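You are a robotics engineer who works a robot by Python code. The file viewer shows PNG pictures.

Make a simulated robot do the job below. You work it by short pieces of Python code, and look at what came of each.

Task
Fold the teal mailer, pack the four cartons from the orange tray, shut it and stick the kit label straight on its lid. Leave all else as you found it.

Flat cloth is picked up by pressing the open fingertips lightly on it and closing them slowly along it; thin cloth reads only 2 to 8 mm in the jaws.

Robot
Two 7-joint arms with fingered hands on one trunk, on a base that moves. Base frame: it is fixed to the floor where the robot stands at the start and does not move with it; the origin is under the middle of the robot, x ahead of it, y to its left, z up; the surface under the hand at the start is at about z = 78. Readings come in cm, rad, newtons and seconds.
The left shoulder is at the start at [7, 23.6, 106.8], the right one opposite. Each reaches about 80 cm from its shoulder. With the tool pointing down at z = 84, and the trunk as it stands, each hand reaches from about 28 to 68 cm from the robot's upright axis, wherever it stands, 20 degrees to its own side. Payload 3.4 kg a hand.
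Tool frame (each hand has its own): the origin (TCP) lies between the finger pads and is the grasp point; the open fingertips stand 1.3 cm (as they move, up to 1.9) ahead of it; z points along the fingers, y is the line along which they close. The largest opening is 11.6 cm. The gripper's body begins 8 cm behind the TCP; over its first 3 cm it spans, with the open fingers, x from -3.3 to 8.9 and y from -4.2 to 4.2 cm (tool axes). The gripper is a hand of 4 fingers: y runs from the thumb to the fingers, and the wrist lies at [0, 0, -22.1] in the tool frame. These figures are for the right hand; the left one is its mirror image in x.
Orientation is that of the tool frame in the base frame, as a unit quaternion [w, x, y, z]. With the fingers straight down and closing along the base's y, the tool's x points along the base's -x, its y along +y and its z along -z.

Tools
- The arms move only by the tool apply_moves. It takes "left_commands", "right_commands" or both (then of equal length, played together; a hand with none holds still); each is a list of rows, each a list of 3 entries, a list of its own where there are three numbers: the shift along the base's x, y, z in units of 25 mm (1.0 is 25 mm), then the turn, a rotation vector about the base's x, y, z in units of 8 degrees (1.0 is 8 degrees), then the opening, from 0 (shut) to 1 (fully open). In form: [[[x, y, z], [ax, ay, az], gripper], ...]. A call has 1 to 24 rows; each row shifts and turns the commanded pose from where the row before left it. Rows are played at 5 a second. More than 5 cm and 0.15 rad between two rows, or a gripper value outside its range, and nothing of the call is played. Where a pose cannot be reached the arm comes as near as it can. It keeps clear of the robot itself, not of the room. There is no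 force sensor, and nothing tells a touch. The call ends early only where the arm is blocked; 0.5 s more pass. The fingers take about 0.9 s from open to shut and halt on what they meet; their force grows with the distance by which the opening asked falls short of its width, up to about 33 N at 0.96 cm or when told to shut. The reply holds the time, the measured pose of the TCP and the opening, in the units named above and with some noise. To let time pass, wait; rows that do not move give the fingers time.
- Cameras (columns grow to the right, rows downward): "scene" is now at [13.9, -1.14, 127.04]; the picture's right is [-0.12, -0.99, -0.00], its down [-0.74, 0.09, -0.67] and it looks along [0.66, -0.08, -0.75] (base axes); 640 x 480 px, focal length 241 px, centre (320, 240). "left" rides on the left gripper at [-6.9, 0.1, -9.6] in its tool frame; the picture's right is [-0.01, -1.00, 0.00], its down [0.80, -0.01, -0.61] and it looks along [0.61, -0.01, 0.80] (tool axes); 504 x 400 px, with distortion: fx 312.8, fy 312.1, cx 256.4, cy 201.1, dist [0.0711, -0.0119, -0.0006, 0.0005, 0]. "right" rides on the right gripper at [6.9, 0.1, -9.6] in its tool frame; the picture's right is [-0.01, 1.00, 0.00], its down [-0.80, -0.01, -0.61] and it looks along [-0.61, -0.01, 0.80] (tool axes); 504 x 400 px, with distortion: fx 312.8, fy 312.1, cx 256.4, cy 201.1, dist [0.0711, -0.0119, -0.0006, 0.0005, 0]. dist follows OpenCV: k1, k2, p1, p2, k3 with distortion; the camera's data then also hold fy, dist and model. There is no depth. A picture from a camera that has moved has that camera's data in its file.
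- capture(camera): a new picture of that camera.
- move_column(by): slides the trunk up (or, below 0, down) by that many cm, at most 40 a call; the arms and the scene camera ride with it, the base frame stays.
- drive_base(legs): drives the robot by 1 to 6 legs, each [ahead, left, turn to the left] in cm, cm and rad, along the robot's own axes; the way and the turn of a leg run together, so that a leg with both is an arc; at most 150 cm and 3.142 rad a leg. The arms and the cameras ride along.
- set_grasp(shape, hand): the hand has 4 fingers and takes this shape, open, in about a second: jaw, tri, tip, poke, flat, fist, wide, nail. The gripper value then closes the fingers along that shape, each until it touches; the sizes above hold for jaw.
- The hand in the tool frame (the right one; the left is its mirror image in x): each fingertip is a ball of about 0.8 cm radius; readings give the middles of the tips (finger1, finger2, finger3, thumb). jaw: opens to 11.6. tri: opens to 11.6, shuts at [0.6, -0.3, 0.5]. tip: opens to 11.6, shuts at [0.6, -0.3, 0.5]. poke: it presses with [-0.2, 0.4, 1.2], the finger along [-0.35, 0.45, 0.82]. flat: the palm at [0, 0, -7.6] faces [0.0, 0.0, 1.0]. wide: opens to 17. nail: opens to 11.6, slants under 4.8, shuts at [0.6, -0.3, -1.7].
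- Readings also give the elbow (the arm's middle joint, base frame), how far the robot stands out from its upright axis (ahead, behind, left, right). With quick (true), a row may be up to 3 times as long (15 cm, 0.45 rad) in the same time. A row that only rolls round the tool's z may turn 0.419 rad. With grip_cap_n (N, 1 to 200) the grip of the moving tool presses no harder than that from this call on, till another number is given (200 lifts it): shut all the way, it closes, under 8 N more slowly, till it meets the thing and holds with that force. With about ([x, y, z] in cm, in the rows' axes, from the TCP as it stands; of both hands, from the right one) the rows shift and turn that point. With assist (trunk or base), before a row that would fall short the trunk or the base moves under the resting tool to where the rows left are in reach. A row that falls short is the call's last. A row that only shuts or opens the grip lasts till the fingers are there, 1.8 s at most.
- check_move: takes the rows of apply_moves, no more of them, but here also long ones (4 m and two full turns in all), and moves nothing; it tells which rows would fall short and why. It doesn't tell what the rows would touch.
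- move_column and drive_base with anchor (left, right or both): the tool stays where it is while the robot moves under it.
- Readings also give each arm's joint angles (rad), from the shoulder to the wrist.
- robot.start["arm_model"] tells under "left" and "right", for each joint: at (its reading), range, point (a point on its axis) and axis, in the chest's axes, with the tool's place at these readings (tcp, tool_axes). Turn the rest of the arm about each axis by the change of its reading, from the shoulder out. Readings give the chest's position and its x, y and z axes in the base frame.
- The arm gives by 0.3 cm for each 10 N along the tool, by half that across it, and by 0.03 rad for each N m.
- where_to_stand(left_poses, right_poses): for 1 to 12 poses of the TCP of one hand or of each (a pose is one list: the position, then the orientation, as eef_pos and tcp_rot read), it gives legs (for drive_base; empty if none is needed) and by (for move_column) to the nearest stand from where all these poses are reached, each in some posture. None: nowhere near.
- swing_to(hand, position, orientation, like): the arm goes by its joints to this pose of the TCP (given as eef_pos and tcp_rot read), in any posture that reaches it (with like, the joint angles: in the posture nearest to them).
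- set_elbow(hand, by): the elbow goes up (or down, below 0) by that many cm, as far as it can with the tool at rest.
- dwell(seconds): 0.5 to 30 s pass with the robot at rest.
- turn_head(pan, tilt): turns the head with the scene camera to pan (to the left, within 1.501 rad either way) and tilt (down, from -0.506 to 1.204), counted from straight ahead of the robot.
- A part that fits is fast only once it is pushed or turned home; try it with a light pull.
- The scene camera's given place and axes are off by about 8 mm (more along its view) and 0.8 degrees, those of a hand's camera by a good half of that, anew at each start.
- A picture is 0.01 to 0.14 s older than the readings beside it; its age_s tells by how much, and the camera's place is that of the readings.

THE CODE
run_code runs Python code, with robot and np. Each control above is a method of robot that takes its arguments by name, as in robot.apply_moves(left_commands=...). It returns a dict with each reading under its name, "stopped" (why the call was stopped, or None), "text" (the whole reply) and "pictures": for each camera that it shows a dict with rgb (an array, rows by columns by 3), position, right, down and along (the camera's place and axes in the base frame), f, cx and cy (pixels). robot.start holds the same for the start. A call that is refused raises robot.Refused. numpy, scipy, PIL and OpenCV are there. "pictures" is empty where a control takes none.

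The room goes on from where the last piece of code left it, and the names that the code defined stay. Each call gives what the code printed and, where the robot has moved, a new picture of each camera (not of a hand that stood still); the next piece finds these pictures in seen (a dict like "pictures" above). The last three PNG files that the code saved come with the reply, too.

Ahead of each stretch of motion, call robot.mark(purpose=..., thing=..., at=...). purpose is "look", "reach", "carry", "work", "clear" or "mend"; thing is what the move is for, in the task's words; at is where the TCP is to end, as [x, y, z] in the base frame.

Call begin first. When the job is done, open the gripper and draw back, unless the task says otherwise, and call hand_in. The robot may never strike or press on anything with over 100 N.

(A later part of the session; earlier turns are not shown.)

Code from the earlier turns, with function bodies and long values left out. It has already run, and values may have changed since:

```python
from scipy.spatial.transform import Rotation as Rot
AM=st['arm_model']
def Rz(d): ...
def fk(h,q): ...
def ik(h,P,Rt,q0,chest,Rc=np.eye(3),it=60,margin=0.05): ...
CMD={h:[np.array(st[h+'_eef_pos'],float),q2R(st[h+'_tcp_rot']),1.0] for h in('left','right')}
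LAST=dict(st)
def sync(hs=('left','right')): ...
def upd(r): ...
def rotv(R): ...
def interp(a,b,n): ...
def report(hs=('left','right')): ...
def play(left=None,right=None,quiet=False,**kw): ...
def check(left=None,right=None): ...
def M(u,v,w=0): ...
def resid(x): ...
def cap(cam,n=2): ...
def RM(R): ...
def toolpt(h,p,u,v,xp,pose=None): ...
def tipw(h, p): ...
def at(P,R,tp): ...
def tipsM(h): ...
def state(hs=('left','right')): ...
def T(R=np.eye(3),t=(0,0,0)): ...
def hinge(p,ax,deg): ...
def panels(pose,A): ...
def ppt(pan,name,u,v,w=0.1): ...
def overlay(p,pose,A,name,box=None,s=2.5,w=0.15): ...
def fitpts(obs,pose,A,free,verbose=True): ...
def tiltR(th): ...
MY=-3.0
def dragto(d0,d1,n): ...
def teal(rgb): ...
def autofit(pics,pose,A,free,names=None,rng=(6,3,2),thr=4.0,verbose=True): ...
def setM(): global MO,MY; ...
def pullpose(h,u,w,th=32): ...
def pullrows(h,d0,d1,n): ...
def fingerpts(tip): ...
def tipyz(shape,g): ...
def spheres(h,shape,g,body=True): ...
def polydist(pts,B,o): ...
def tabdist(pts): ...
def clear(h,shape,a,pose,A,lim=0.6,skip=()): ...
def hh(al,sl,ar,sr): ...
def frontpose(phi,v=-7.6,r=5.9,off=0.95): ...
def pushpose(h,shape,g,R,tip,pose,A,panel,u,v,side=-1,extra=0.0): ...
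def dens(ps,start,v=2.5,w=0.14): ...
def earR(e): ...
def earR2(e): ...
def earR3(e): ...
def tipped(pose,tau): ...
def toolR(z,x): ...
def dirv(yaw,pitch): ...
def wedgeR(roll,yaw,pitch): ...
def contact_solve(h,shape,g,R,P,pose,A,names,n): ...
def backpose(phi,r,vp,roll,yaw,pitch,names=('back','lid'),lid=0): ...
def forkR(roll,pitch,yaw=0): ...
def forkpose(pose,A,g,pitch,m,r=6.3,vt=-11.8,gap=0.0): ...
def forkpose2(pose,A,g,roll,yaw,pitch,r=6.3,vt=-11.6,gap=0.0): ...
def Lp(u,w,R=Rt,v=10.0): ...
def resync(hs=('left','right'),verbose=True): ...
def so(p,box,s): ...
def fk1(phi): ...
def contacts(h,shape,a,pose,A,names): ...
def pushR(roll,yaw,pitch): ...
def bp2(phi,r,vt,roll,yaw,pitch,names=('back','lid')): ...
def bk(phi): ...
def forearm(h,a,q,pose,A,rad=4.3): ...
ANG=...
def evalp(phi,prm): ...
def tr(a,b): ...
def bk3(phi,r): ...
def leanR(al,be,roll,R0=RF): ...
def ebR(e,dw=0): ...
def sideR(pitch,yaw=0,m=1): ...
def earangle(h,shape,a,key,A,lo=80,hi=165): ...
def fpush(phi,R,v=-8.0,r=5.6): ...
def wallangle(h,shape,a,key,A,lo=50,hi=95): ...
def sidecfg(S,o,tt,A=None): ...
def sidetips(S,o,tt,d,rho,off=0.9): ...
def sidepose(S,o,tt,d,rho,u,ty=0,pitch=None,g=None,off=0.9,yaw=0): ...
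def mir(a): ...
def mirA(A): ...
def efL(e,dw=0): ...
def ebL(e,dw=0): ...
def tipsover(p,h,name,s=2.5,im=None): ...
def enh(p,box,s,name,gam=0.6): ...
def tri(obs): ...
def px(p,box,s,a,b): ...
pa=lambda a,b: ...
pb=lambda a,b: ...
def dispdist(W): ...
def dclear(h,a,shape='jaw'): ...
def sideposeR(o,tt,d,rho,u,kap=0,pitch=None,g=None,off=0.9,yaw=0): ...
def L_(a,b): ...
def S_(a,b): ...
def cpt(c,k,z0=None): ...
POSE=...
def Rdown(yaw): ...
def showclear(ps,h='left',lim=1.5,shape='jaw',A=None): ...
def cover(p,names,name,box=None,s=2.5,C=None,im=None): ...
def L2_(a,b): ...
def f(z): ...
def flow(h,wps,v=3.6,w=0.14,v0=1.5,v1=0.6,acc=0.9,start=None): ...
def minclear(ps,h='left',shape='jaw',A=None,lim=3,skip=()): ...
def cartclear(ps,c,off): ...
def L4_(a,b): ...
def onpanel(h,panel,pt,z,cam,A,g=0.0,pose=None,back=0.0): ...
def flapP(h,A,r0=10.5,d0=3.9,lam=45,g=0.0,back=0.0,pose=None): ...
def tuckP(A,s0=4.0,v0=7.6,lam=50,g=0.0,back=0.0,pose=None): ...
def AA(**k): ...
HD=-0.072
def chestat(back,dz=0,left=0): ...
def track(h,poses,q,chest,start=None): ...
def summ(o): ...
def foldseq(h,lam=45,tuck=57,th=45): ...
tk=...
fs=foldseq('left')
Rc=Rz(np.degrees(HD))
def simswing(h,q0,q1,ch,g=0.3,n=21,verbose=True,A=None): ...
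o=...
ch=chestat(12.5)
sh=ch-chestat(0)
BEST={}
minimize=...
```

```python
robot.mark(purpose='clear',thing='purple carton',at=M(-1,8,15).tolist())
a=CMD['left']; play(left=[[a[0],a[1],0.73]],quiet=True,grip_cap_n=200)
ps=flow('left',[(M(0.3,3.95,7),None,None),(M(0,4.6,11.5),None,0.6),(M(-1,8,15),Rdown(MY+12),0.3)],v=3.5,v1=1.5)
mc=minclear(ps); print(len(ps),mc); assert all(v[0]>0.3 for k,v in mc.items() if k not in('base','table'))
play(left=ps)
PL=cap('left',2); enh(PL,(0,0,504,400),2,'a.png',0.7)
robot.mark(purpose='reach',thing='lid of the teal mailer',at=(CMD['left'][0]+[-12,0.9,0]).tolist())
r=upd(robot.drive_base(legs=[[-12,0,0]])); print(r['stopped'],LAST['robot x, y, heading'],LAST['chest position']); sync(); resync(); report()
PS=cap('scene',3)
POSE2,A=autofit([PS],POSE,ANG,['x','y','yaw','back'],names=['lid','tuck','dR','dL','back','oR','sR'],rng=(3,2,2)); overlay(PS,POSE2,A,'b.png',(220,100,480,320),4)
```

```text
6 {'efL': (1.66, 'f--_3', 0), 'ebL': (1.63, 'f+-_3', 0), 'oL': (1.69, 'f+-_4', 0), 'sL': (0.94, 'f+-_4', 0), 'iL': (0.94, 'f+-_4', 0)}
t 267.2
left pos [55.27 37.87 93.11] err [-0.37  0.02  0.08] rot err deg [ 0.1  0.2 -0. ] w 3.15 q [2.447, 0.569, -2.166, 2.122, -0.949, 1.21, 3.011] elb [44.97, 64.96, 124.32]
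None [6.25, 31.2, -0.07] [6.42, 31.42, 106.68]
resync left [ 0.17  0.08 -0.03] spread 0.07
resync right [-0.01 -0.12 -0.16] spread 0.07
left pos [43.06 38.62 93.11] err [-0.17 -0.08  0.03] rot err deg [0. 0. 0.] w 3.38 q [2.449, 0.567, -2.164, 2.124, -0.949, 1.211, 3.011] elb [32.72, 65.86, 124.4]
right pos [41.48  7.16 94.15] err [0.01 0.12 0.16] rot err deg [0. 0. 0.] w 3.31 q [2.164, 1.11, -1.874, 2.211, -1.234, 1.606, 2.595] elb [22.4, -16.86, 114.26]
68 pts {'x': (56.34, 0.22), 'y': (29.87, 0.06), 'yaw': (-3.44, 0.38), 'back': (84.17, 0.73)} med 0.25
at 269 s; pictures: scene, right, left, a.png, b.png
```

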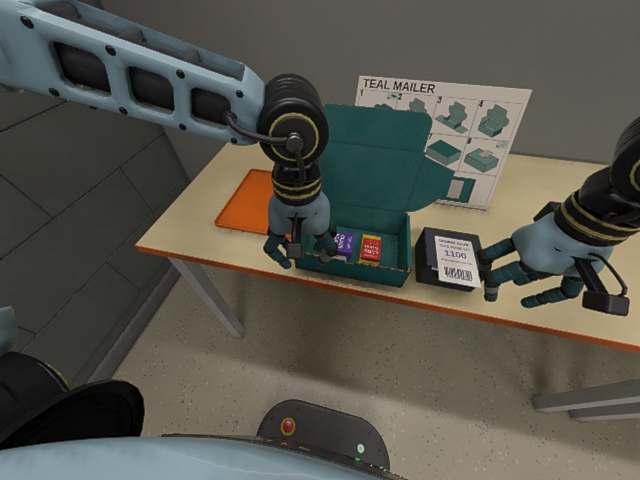

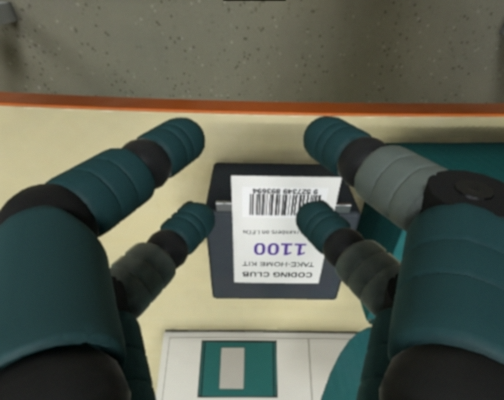

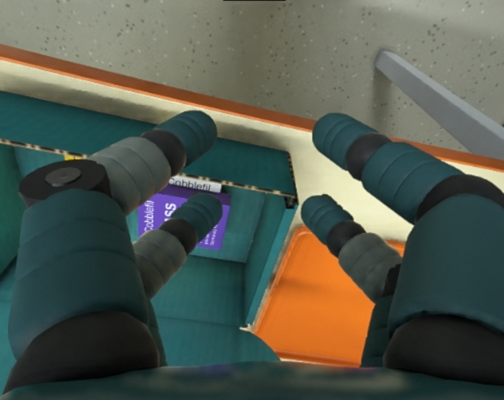

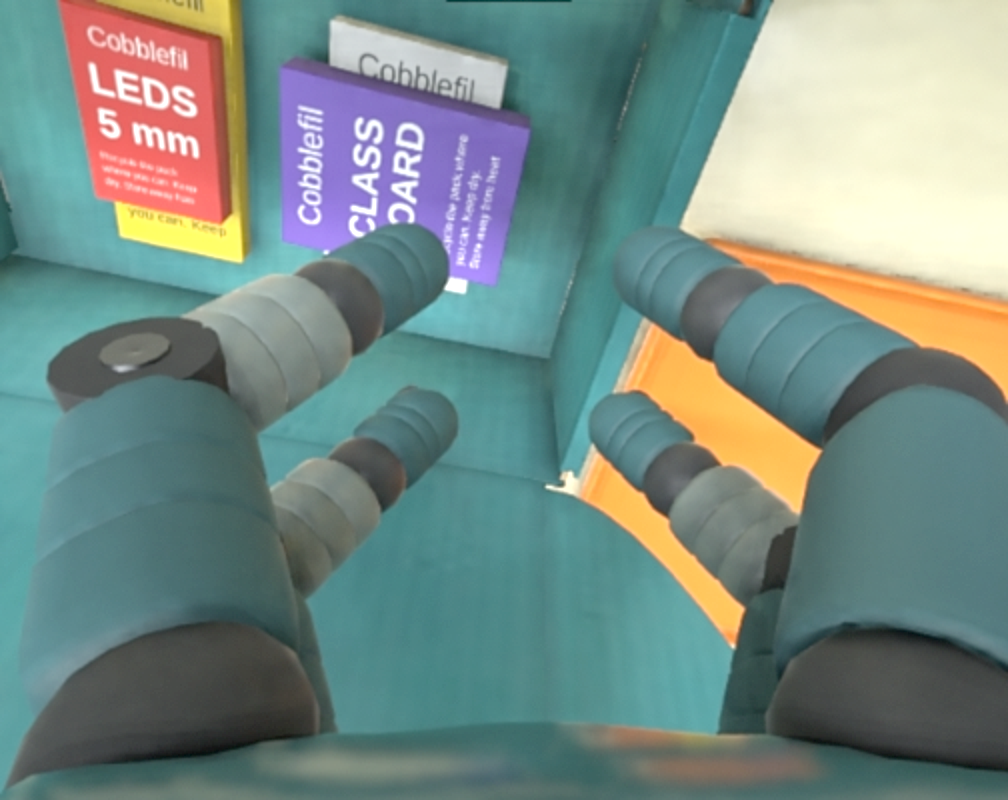

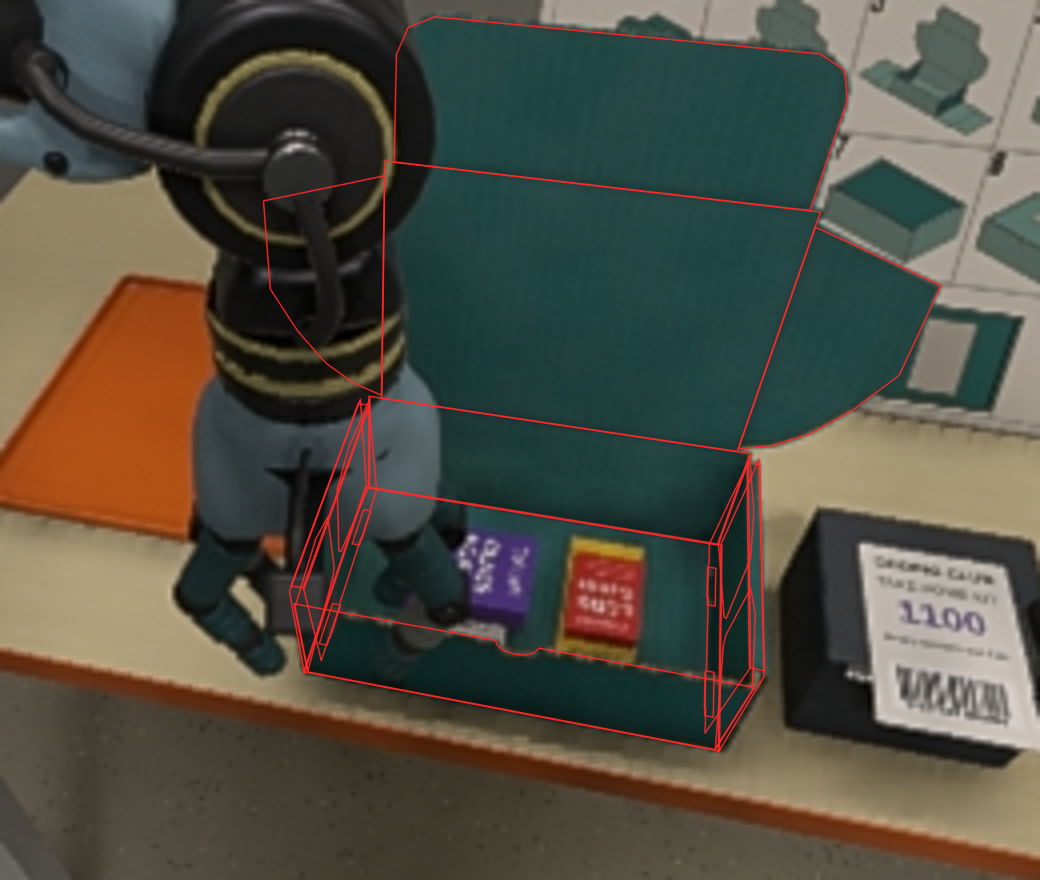

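```python
PR_LABEL2=cap('right',3)
HD=LAST['robot x, y, heading'][2]; Rc=Rz(np.degrees(HD)); CH=np.array(LAST['chest position'])
for h in('left','right'):
    fs=foldseq(h,lam=44); seq=[flapP(h,ANG,lam=44,back=5)]+fs[::2]+fs[-1:]
    check(**{h:seq})
check(right=[tuckP(ANG,back=5)]+[tuckP(AA(tuck=t)) for t in np.linspace(0,128,9)])
for h in('left','right'):
    q0=np.array(LAST[h+'_joint angles']); s=1 if h=='left' else -1
    base=flapP('left',ANG,lam=44,back=5) if h=='left' else tuckP(ANG,back=5)
    def cost(z,pr=False):
        q1=z; P,dev=simswing(h,q0,q1,CH,n=11,verbose=False); X=np.array([p[0] for p in P])
        L=np.linalg.norm(np.diff(X,axis=0),axis=1).sum()+np.linalg.norm(X[-1]-base[0])
        Rr=sum(np.linalg.norm(rotv(a[1]@b[1].T)) for a,b in zip(P[1:],P[:-1]))+np.linalg.norm(rotv(base[1]@P[-1][1].T))
        pen=10*max(0,dev-17)+10*max(0,X[:,0].max()-53)+10*max(0,X[-1,0]-46)+10*max(0,92-X[:,2].min())+3*max(0,(s*(29.5-X[:,1])).max())+300*max(0,q1[5]+0.6)+100*max(0,abs(q1[2]+1.6)-0.4)+100*max(0,abs(q1[0]-1.85)-0.4)+100*max(0,1.6-q1[4])+100*max(0,q1[3]-2.3)
        if pr: print(h,'L',L.round(1),'rot',round(Rr,2),'dev',round(dev,1),'pen',round(pen,1))
        return L+12*Rr+pen
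    r=minimize(cost,BEST[h],method='Nelder-Mead',options=dict(maxfev=900)); cost(r.x,True); print(q0.round(2),r.x.round(2))
    P,_=simswing(h,q0,r.x,CH); print('  end z',P[-1][1][:,2].round(2),'base',base[0].round(1)); BEST[h]=r.x
    if h=='left': print('hh',min(hh(a,'jaw',CMD['right'],'jaw')[0] for a in P))
```

```text
left 13 rows: left hand would fall short: row 11, 12, 13 (row 11: joint 5, 7 at its end (1 is at the shoulder); short by 2.4 cm and 0.192 rad; another posture of the arm reaches the last pose; with assist the robot looks for a place from which the rows are in reach)
left fingertips at the last pose, as now bent (base frame): [[54.5, 37.9, 89.0], [54.7, 38.1, 92.8], [54.6, 43.1, 92.4], [54.4, 43.0, 88.6]]
right 13 rows: right hand would fall short: row 10, 11, 12, 13 (row 10: joint 5, 7 at its end (1 is at the shoulder); short by 0.4 cm and 0.035 rad; another posture of the arm reaches the last pose; with assist the robot looks for a place from which the rows are in reach)
right fingertips at the last pose, as now bent (base frame): [[53.7, 22.0, 89.0], [53.8, 21.7, 92.8], [53.1, 16.7, 92.4], [53.0, 17.0, 88.6]]
right 10 rows: every row is in reach
right fingertips at the last pose, as now bent (base frame): [[64.9, 20.5, 97.2], [62.6, 23.1, 95.7], [60.0, 23.2, 99.9], [62.3, 20.6, 101.5]]
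left L 81.4 rot 3.8 dev 16.1 pen 21.3
[ 2.45  0.57 -2.16  2.12 -0.95  1.21  3.01] [ 2.16  1.11 -2.    2.3   2.1  -0.6  -1.08]
  dev 16.1 sink 0.0 {'front': (6.71, 'f++_0', 0), 'efL': (7.41, 'f+-_0', 0), 'oL': (7.39, 'f+-_0', 0), 'sL': (7.54, 'f+-_0', 0), 'iL': (7.54, 'f+-_0', 0)} path [[43.0, 39.0, 93.0], [36.0, 28.0, 98.0], [39.0, 23.0, 108.0], [47.0, 24.0, 111.0], [52.0, 29.0, 105.0], [46.0, 33.0, 98.0]]
  end z [ 0.15 -0.78 -0.61] base [ 67.3  47.9 100.1]
hh 8.4
right L 87.4 rot 4.19 dev 12.7 pen 0.0
[ 2.16  1.11 -1.87  2.21 -1.23  1.61  2.6 ] [ 2.14  1.21 -1.41  2.3   1.82 -0.61 -0.63]
  dev 12.7 sink 0.0 {} path [[41.0, 7.0, 94.0], [36.0, 22.0, 102.0], [36.0, 29.0, 117.0], [41.0, 28.0, 128.0], [47.0, 25.0, 129.0], [46.0, 24.0, 121.0]]
  end z [ 0.59  0.78 -0.21] base [ 66.4  17.4 108.2]
at 269 s; pictures: scene
```

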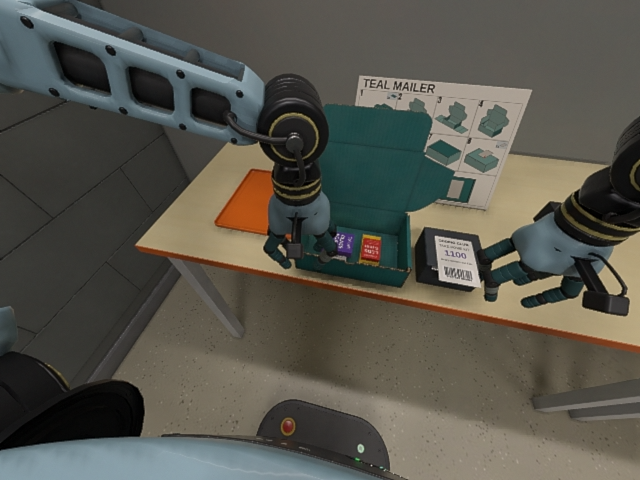

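```python
def maxth(h,lam,ch,r0=10.5,d0=3.9,dfl=100):
    q=np.array([1.57,0.68,-1.36,0.97,-0.92,1.55,0.4]); rg=np.array(AM[h]['range']); e0=None
    for a in [flapP(h,ANG,r0,d0,lam)]*2+[flapP(h,AA(d=d),r0,d0,lam) for d in np.linspace(0,dfl,9)]:
        q,ep,er,pts=ik(h,a[0],a[1],q,ch,Rc,margin=0.02)
        if e0 is None: e0=(round(ep+20*er,1),q[3].round(2),q[5].round(2))
    for l in range(0,56,3):
        a=flapP(h,AA(d=dfl,lid=l,back=min(89,84+l/4)),r0,d0,lam); q2,ep,er,pts=ik(h,a[0],a[1],q,ch,Rc,it=150,margin=0.02)
        if ep+20*er>0.3: return l-3,e0,q.round(2)
        q=q2
    return 54,e0,q.round(2)
for lam in(44,36):
  for back,dz in[(0,0),(0,-8),(0,-16),(6,0),(6,-10),(12,-10),(6,-20),(0,10)]:
    ch=CH+[-back,0,dz]; print(lam,back,dz,maxth('right',lam,ch))
```

```text
44 0 0 (15, (np.float64(0.0), np.float64(0.81), np.float64(1.57)), array([ 1.19,  0.52, -1.2 ,  2.19, -2.79,  1.85,  2.98]))
44 0 -8 (24, (np.float64(0.0), np.float64(0.62), np.float64(1.72)), array([ 1.29,  0.52, -1.17,  2.3 , -2.84,  1.95,  2.98]))
44 0 -16 (30, (np.float64(1.2), np.float64(0.52), np.float64(1.84)), array([ 1.46,  0.51, -1.14,  2.3 , -2.77,  1.99,  2.98]))
44 6 0 (-3, (np.float64(4.2), np.float64(0.17), np.float64(1.71)), array([ 1.78, -0.38, -1.57,  0.05, -1.87,  1.42,  2.2 ]))
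44 6 -10 (-3, (np.float64(5.9), np.float64(0.17), np.float64(1.82)), array([ 1.99, -0.36, -1.77,  0.05, -1.57,  1.54,  2.13]))
44 12 -10 (-3, (np.float64(11.7), np.float64(0.17), np.float64(1.75)), array([ 1.94, -0.33, -1.96,  0.05, -1.39,  1.4 ,  2.11]))
44 6 -20 (-3, (np.float64(9.2), np.float64(0.17), np.float64(1.9)), array([ 2.16, -0.32, -1.63,  0.05, -1.64,  1.63,  2.07]))
44 0 10 (9, (np.float64(0.0), np.float64(0.82), np.float64(1.43)), array([ 1.05,  0.53, -1.26,  2.05, -2.83,  1.7 ,  2.98]))
36 0 0 (21, (np.float64(0.0), np.float64(0.78), np.float64(1.62)), array([ 1.12,  0.53, -1.17,  2.24, -2.81,  1.87,  2.98]))
36 0 -8 (30, (np.float64(0.0), np.float64(0.53), np.float64(1.79)), array([ 1.24,  0.52, -1.14,  2.32, -2.84,  1.96,  2.98]))
36 0 -16 (27, (np.float64(2.1), np.float64(0.45), np.float64(1.91)), array([ 1.55,  0.49, -1.08,  2.18, -2.47,  1.99,  2.98]))
36 6 0 (-3, (np.float64(4.5), np.float64(0.17), np.float64(1.73)), array([ 1.8 , -0.35, -1.89,  0.05, -1.46,  1.49,  2.14]))
36 6 -10 (-3, (np.float64(6.5), np.float64(0.17), np.float64(1.84)), array([ 1.99, -0.32, -1.73,  0.05, -1.54,  1.62,  2.09]))
36 12 -10 (-3, (np.float64(12.3), np.float64(0.17), np.float64(1.78)), array([ 1.95, -0.3 , -1.95,  0.05, -1.33,  1.48,  2.07]))
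36 6 -20 (-3, (np.float64(10.1), np.float64(0.17), np.float64(1.94)), array([ 2.16, -0.29, -1.59,  0.05, -1.62,  1.7 ,  2.04]))
36 0 10 (15, (np.float64(0.0), np.float64(0.84), np.float64(1.46)), array([ 0.99,  0.55, -1.23,  2.1 , -2.84,  1.71,  2.98]))
at 269 s; pictures: none, as the robot has not moved
```

```python
h='left'; q1=np.array([2.16,1.11,-2.0,2.28,2.1,-0.62,-1.15]); p,R,_,_=fk(h,q1); P=Rc@p+CH; R=Rc@R
def quat(R): x=Rot.from_matrix(R).as_quat(); return [float(x[3]),float(x[0]),float(x[1]),float(x[2])]
print(P.round(1),R[:,2].round(2))
robot.mark(purpose='reach',thing='left dust flap of the teal mailer',at=flapP('left',ANG,lam=44)[0].tolist())
try:
    r=upd(robot.swing_to(hand=h,position=P.tolist(),orientation=quat(R),like=q1.tolist())); print(r['stopped'],LAST['t']); CMD[h][0],CMD[h][1]=P,R; report([h]); resync([h])
except robot.Refused as e: print('refused',e)
```

```text
[46.8 33.2 98.4] [ 0.16 -0.77 -0.62]
None 272.6
left pos [46.75 33.06 98.27] err [-0.02 -0.09 -0.1 ] rot err deg [ 0.1 -0.1  0.3] w 3.43 q [2.051, 1.15, -1.876, 2.306, 2.016, -0.663, -1.086] elb [29.18, 77.34, 112.31]
resync left [ 0.   -0.03 -0.  ] spread 0.09
at 273 s; pictures: scene, left
```

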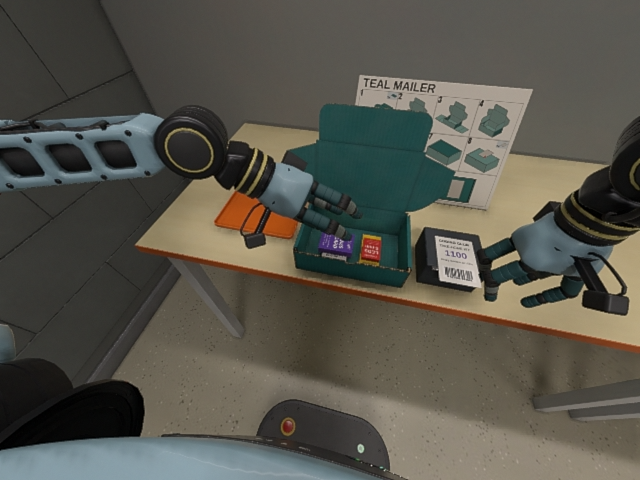

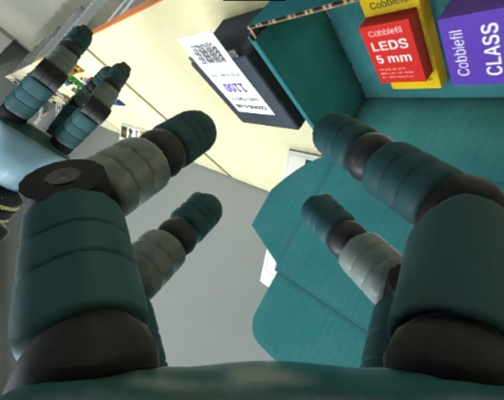

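```python
POSE[:]=(POSE+POSE2)/2; setM(); print(POSE)
LAM=44
pre=flapP('left',ANG,lam=LAM,back=5.0,g=0.3)
mid=interp(CMD['left'],pre,10)
ps=flow('left',[([57,43.5,100.5],mid[5][1],0.3),([64.5,49.0,101.3],pre[1],0.3),(pre[0],pre[1],0.3)],v=3.8,v1=1.0)
print(len(ps),minclear(ps))
fs=foldseq('left',lam=LAM); check(left=ps[2::3]+[pre]+fs[::2]+fs[-1:])
fs2=foldseq('left',lam=LAM,th=50); check(left=ps[2::3]+[pre]+fs2[::2]+fs2[-1:])
```

```text
[56.264 29.837 78.03  -3.355  0.     0.   ]
10 {'dL': (2.12, 'f--_0', 8)}
left 16 rows: every row is in reach
left fingertips at the last pose, as now bent (base frame): [[54.6, 37.9, 88.9], [54.8, 38.2, 92.7], [54.7, 43.2, 92.4], [54.5, 43.0, 88.6]]
left 16 rows: every row is in reach
left fingertips at the last pose, as now bent (base frame): [[54.4, 38.0, 88.0], [54.2, 38.3, 91.8], [54.2, 43.2, 91.4], [54.4, 43.0, 87.6]]
at 273 s; pictures: scene
```

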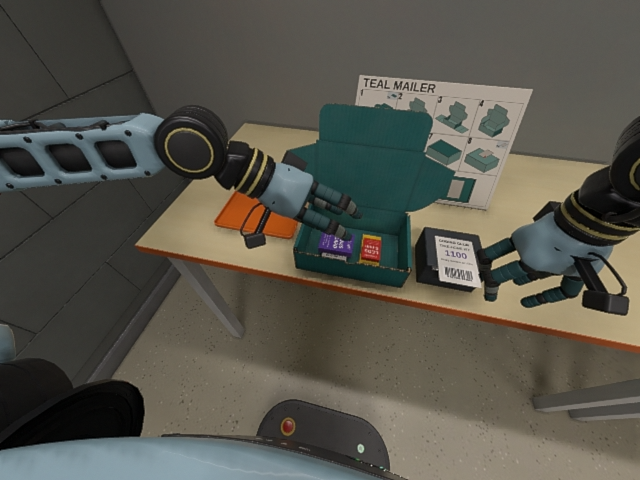

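```python
play(left=ps)
PL=cap('left',3); overlay(PL,POSE,ANG,'a.png',None,2)
h='right'; q0=np.array(LAST['right_joint angles'])
for q1 in([2.0,1.15,-1.6,2.25,1.95,-0.65,-1.1],[1.9,1.2,-1.6,2.2,2.0,-0.7,-1.3]):
    q1=np.array(q1); Pp,dev=simswing(h,q0,q1,CH); print(Pp[-1][1][:,2].round(2),np.degrees(np.linalg.norm(rotv(Pp[-1][1]@tuckP(ANG)[1].T))).round(0))
```

```text
t 275.2
left pos [ 67.43  47.94 100.01] err [ 0.06  0.   -0.12] rot err deg [-0.2  0.1  0. ] w 3.43 q [1.756, 0.604, -1.613, 0.714, 2.403, -1.67, -2.869] elb [40.01, 65.87, 111.27]
  dev 14.3 sink 0.0 {} path [[41.0, 7.0, 94.0], [36.0, 22.0, 101.0], [38.0, 29.0, 114.0], [46.0, 28.0, 122.0], [53.0, 25.0, 118.0], [49.0, 25.0, 108.0]]
[ 0.43  0.78 -0.46] 46.0
  dev 16.7 sink 0.0 {} path [[41.0, 7.0, 94.0], [36.0, 22.0, 101.0], [39.0, 29.0, 114.0], [49.0, 26.0, 120.0], [56.0, 22.0, 114.0], [50.0, 22.0, 105.0]]
[ 0.41  0.75 -0.51] 45.0
at 275 s; pictures: scene, left, a.png
```

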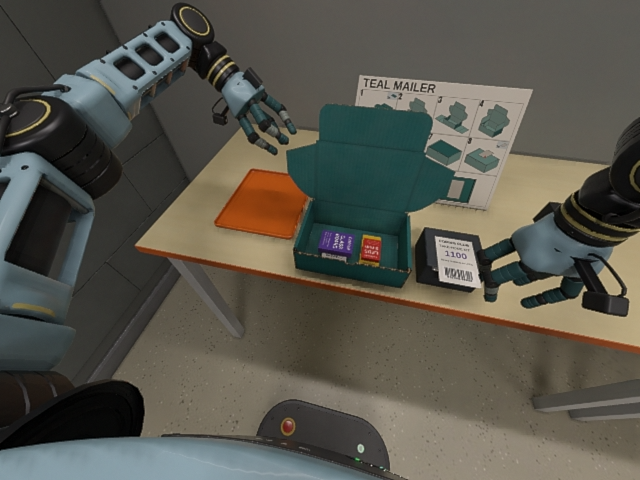

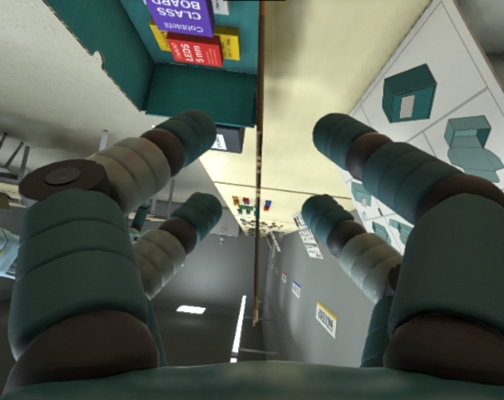

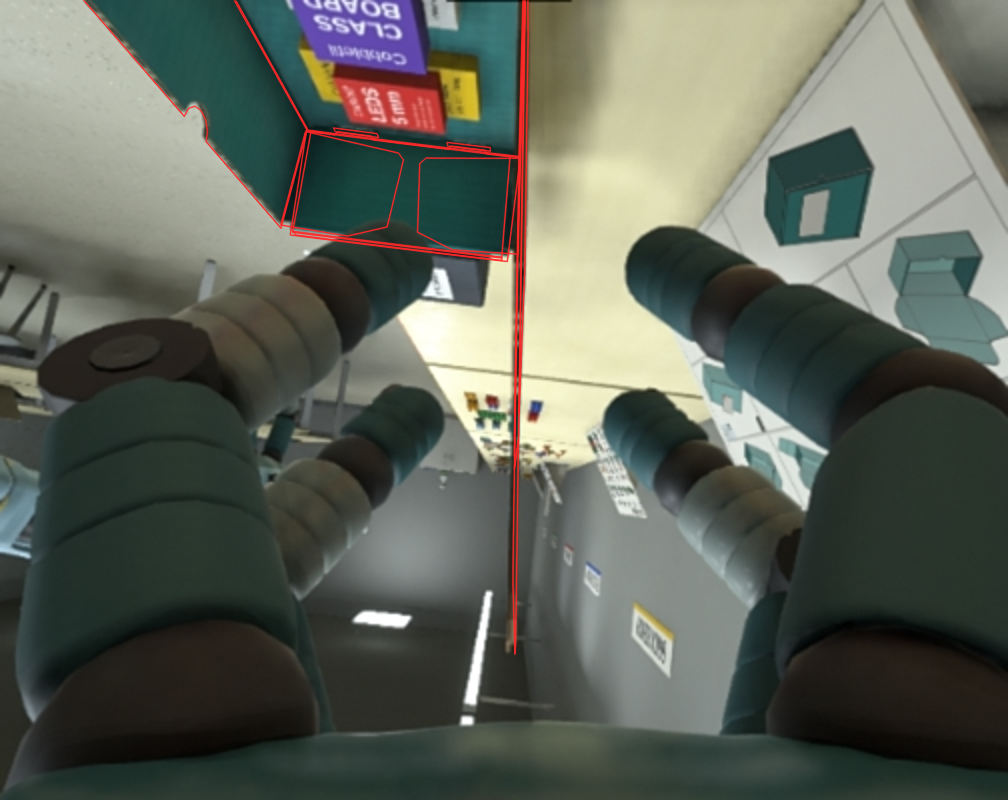

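```python
h='right'; q1=np.array([2.0,1.15,-1.6,2.26,1.95,-0.66,-1.1]); p,R,_,_=fk(h,q1); P=Rc@p+CH; R=Rc@R
robot.mark(purpose='reach',thing='tuck flap of the teal mailer',at=tuckP(ANG)[0].tolist())
try:
    r=upd(robot.swing_to(hand=h,position=P.tolist(),orientation=quat(R),like=q1.tolist())); print(r['stopped'],LAST['t']); CMD[h][0],CMD[h][1]=P,R; report([h]); resync([h])
except robot.Refused as e: print('refused',e)
for lt,s0,v0 in[(50,4.0,7.6),(58,4.1,7.8)]:
    tk=lambda t,**k: tuckP(AA(tuck=t),s0,v0,lt,**k)
    fs=foldseq('right',lam=LAM,th=48)
    seq=[tk(0,back=5),tk(0),tk(40),tk(80),tk(100),tk(115),tk(130),tk(115),tk(100),tk(80),tk(60),tk(60,back=5),flapP('right',ANG,lam=LAM,back=5)]+fs[::3]+fs[-1:]
    check(right=seq)
    print([ (t,clear('right','jaw',tk(t),POSE,AA(tuck=t-8),1.0,skip=('tuck',))) for t in(115,125,130)])
```

```text
None 278.6
right pos [ 48.32  24.91 107.98] err [0.06 0.05 0.02] rot err deg [ 0.1 -0.2  0.1] w 3.32 q [1.979, 1.15, -1.569, 2.274, 1.93, -0.663, -1.082] elb [22.34, -17.42, 112.06]
resync right [-0.03  0.   -0.03] spread 0.07
right 22 rows: every row is in reach
right fingertips at the last pose, as now bent (base frame): [[53.6, 22.0, 88.4], [53.5, 21.7, 92.2], [52.8, 16.8, 91.8], [52.9, 17.1, 88.1]]
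[(115, {}), (125, {'lid': (0.72, 'f++_0'), 'dR': (0.9, 'f++_3')}), (130, {'lid': (0.48, 'f++_3'), 'dR': (0.45, 'f++_5')})]
right 22 rows: right hand would fall short: row 4, 5, 6, 7, 8, 9, 10, 11, 12 (row 4: joint 7 at its end (1 is at the shoulder); short by 1.5 cm and 0.367 rad; another posture of the arm reaches the last pose; with assist the robot looks for a place from which the rows are in reach)
right fingertips at the last pose, as now bent (base frame): [[53.6, 22.0, 88.4], [53.5, 21.7, 92.2], [52.8, 16.8, 91.8], [52.9, 17.1, 88.1]]
[(115, {}), (125, {'lid': (0.61, 'f++_3'), 'dR': (0.56, 'f++_5')}), (130, {'lid': (0.22, 'f++_3'), 'dR': (0.05, 'f++_5')})]
at 279 s; pictures: scene, right
```

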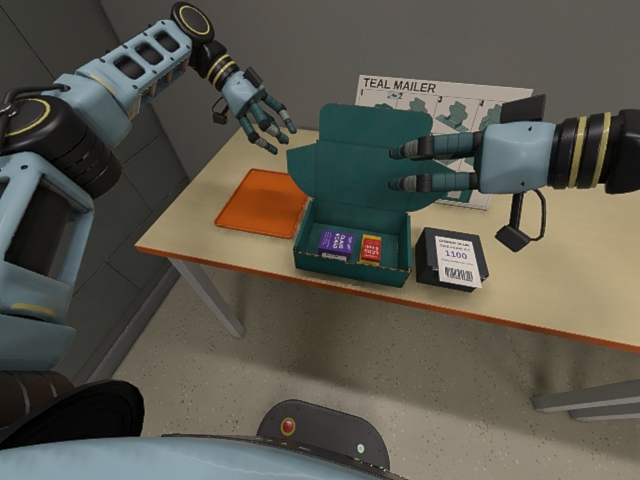

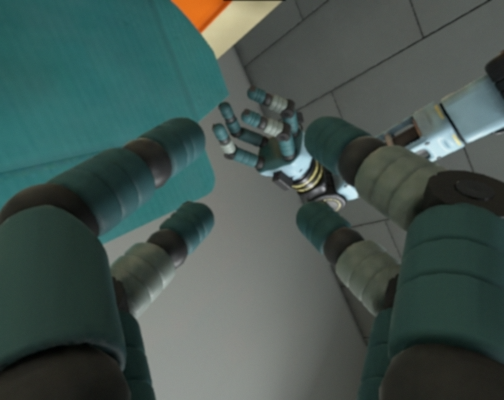

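```python
LT=46
tk=lambda t,**k: tuckP(AA(tuck=t),4.1,7.7,LT,**k)
pre=tk(0,back=5,g=0.3); mid=interp(CMD['right'],pre,10)
psR=flow('right',[([57,19.5,109],mid[5][1],0.3),([64,16.6,109.2],pre[1],0.3),(pre[0],pre[1],0.3)],v=3.6,v1=1.0)
print(len(psR),minclear(psR,'right'))
check(right=psR[3::4]+[pre]+[tk(t) for t in(0,20,40,60,75,90,100,110,120,130,115,100,80,60)])
psL=interp(CMD['left'],flapP('left',ANG,lam=LAM,g=0.3),len(psR)); print(minclear(psL))
robot.mark(purpose='reach',thing='tuck flap and left dust flap of the teal mailer',at=tk(0)[0].tolist())
play(left=psL,right=psR)
PL=cap('left',3); PR=cap('right',3); overlay(PL,POSE,ANG,'a.png',None,2); overlay(PR,POSE,ANG,'b.png',None,2)
```

```text
8 {'tuck': (2.23, 'f--_0', 6)}
right 17 rows: right hand would fall short: row 2, 3 (row 2: the arm is stretched; short by 0.4 cm and 0.017 rad; another posture of the arm reaches the last pose; with assist the robot looks for a place from which the rows are in reach)
right fingertips at the last pose, as now bent (base frame): [[62.2, 20.5, 100.3], [60.1, 23.2, 101.9], [63.0, 23.0, 105.9], [65.1, 20.3, 104.3]]
{'dL': (1.63, 'f--_0', 3), 'lid': (2.68, 'f+-_0', 7)}
t 280.7
left pos [66.82 44.44 96.54] err [ 0.02 -0.05 -0.01] rot err deg [-0.2  0.1  0.1] w 3.43 q [1.674, 0.642, -1.562, 0.894, 2.353, -1.532, -2.801] elb [39.65, 67.04, 109.41]
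right pos [ 66.28  17.39 108.73] err [-0.2  -0.17  0.19] rot err deg [0.4 0.1 0.1] w 3.32 q [1.862, 0.119, -1.431, 0.162, 2.297, -1.834, -2.812] elb [37.72, 4.95, 115.12]
at 281 s; pictures: scene, right, left, a.png, b.png
```

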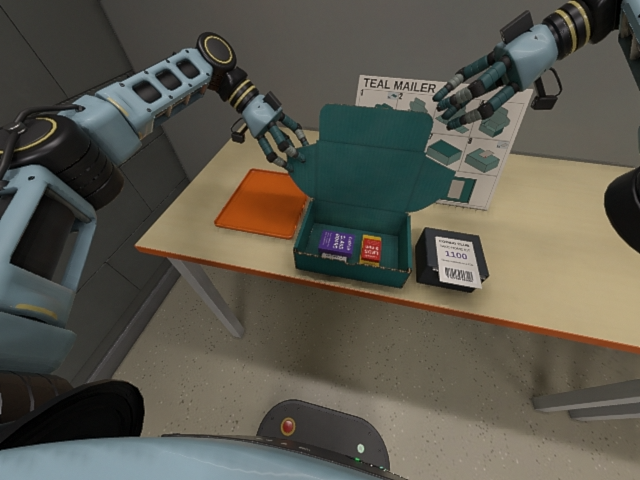

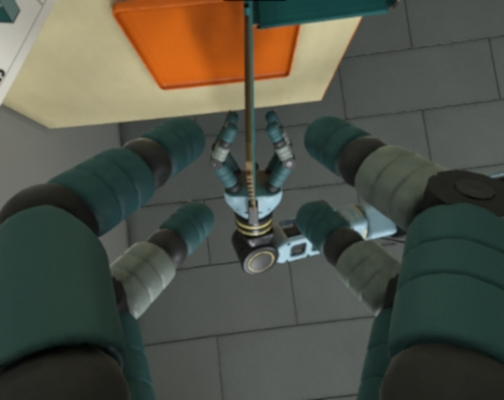

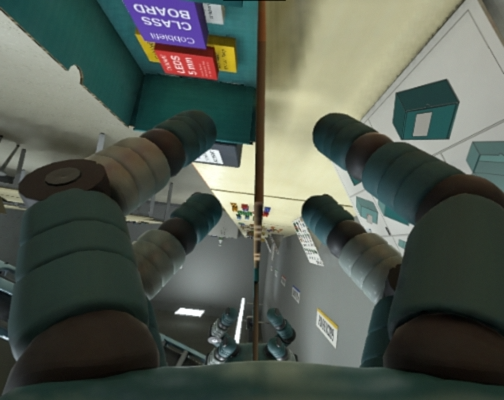

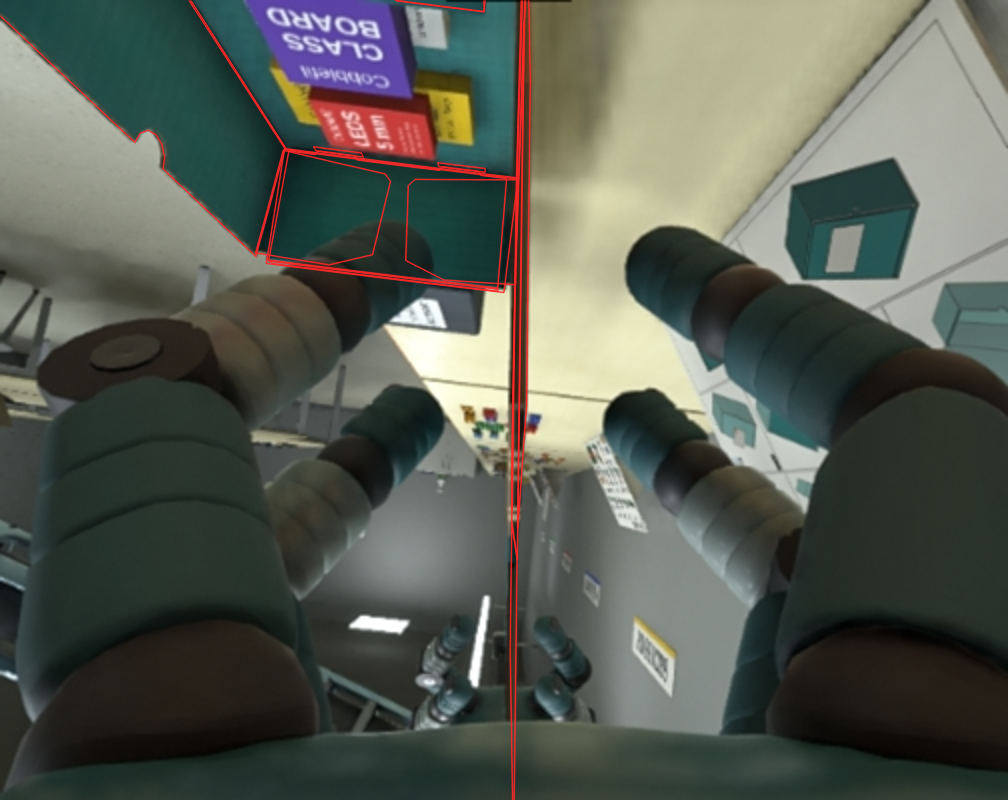

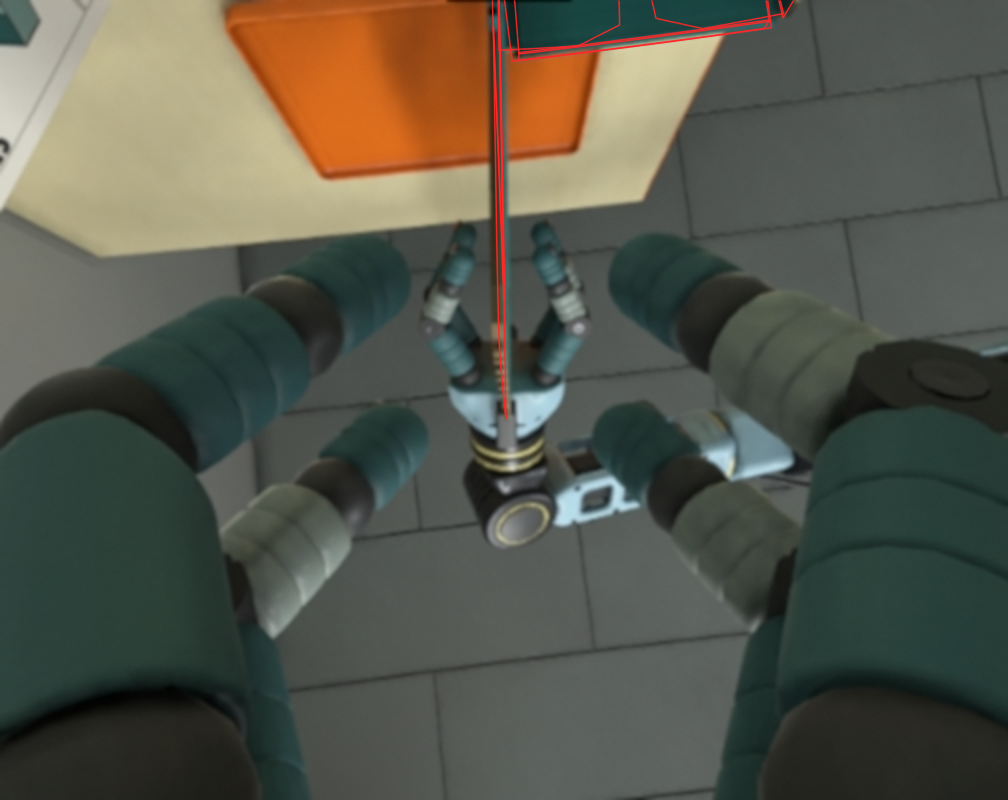

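```python
aL=CMD['left']; dl=Rz(MY)@np.array([-0.12,0,0])
psR=interp(CMD['right'],tk(0,g=0.25),3); psL=interp(aL,[aL[0]+dl,aL[1],0.25],3)
psR+= [tk(0,g=0.12),tk(0,g=0.0),tk(0),tk(0)]; psL+=[[aL[0]+dl,aL[1],g] for g in(0.1,0,0,0)]
play(left=psL,right=psR); print(LAST['left_fingertips'],LAST['right_fingertips'])
PS=cap('scene',3); overlay(PS,POSE,ANG,'a.png',(240,40,500,300),4)
check(right=[tk(t) for t in np.arange(8,129,8)]+[tk(t) for t in(115,100,85,70,58)])
```

```text
t 284.1
left pos [66.73 44.53 96.38] err [ 0.05  0.03 -0.17] rot err deg [-0.2  0.1  0.1] w 1.05 q [1.672, 0.651, -1.56, 0.913, 2.353, -1.525, -2.796] elb [39.44, 67.03, 109.44]
right pos [ 65.9   20.96 105.15] err [-0.43 -0.21  0.06] rot err deg [ 0.2  0.1 -0.2] w 1.24 q [1.759, 0.325, -1.405, 0.682, 2.288, -1.588, -2.627] elb [37.31, -0.88, 112.47]
[[-1.9, 0.54, 0.08], [1.92, 0.57, 0.1], [1.9, -0.63, 0.14], [-1.79, -0.69, 0.04]] [[1.9, 0.52, -0.03], [-1.88, 0.69, 0.09], [-1.89, -0.65, 0.16], [1.84, -0.73, 0.11]]
right 21 rows: every row is in reach
right fingertips at the last pose, as now bent (base frame): [[62.5, 19.9, 102.2], [60.6, 22.7, 103.9], [61.3, 22.7, 104.8], [63.4, 19.9, 103.2]]
at 284 s; pictures: scene, right, left, a.png
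```

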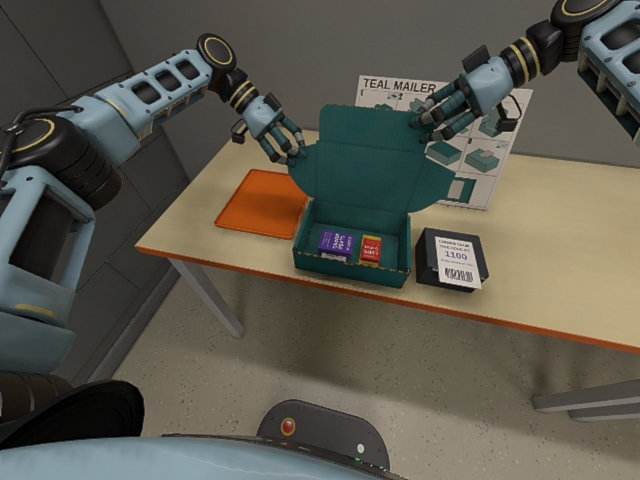

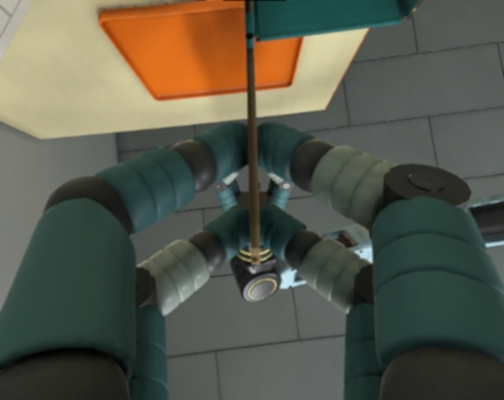

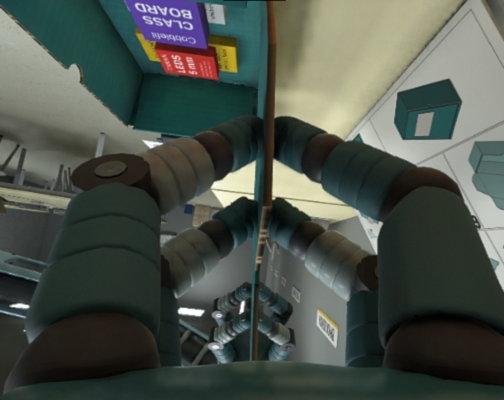

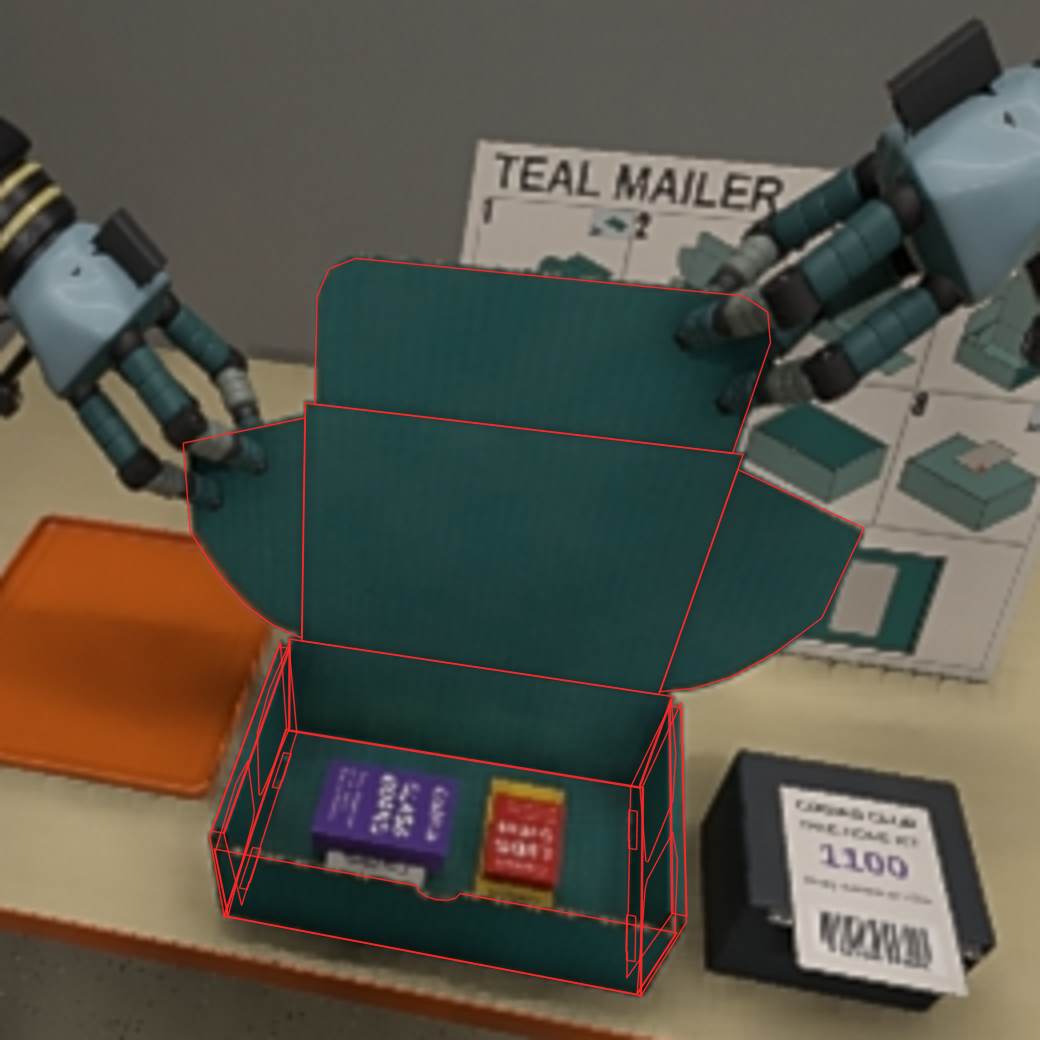

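```python
robot.mark(purpose='work',thing='tuck flap of the teal mailer',at=tk(120)[0].tolist())
play(right=[tk(t) for t in np.arange(7,57,7)]); print(LAST['right_fingertips'])
PS=cap('scene',3); PL=cap('left',2); PR=cap('right',2)
A=AA(tuck=52); overlay(PS,POSE,A,'a.png',(240,40,500,300),4); overlay(PL,POSE,A,'b.png',None,2); overlay(PR,POSE,A,'c.png',None,2)
```

```text
t 286.2
right pos [ 62.04  21.26 103.77] err [-0.42 -0.14  0.25] rot err deg [ 0.4  0.3 -0.1] w 1.16 q [1.674, 0.984, -1.473, 1.915, 1.696, -0.611, -2.602] elb [27.21, -14.86, 108.78]
[[1.98, 0.59, 0.12], [-1.89, 0.38, -0.03], [-1.94, -0.82, 0.29], [1.89, -0.61, 0.15]]
at 286 s; pictures: scene, right, a.png, b.png, c.png
```

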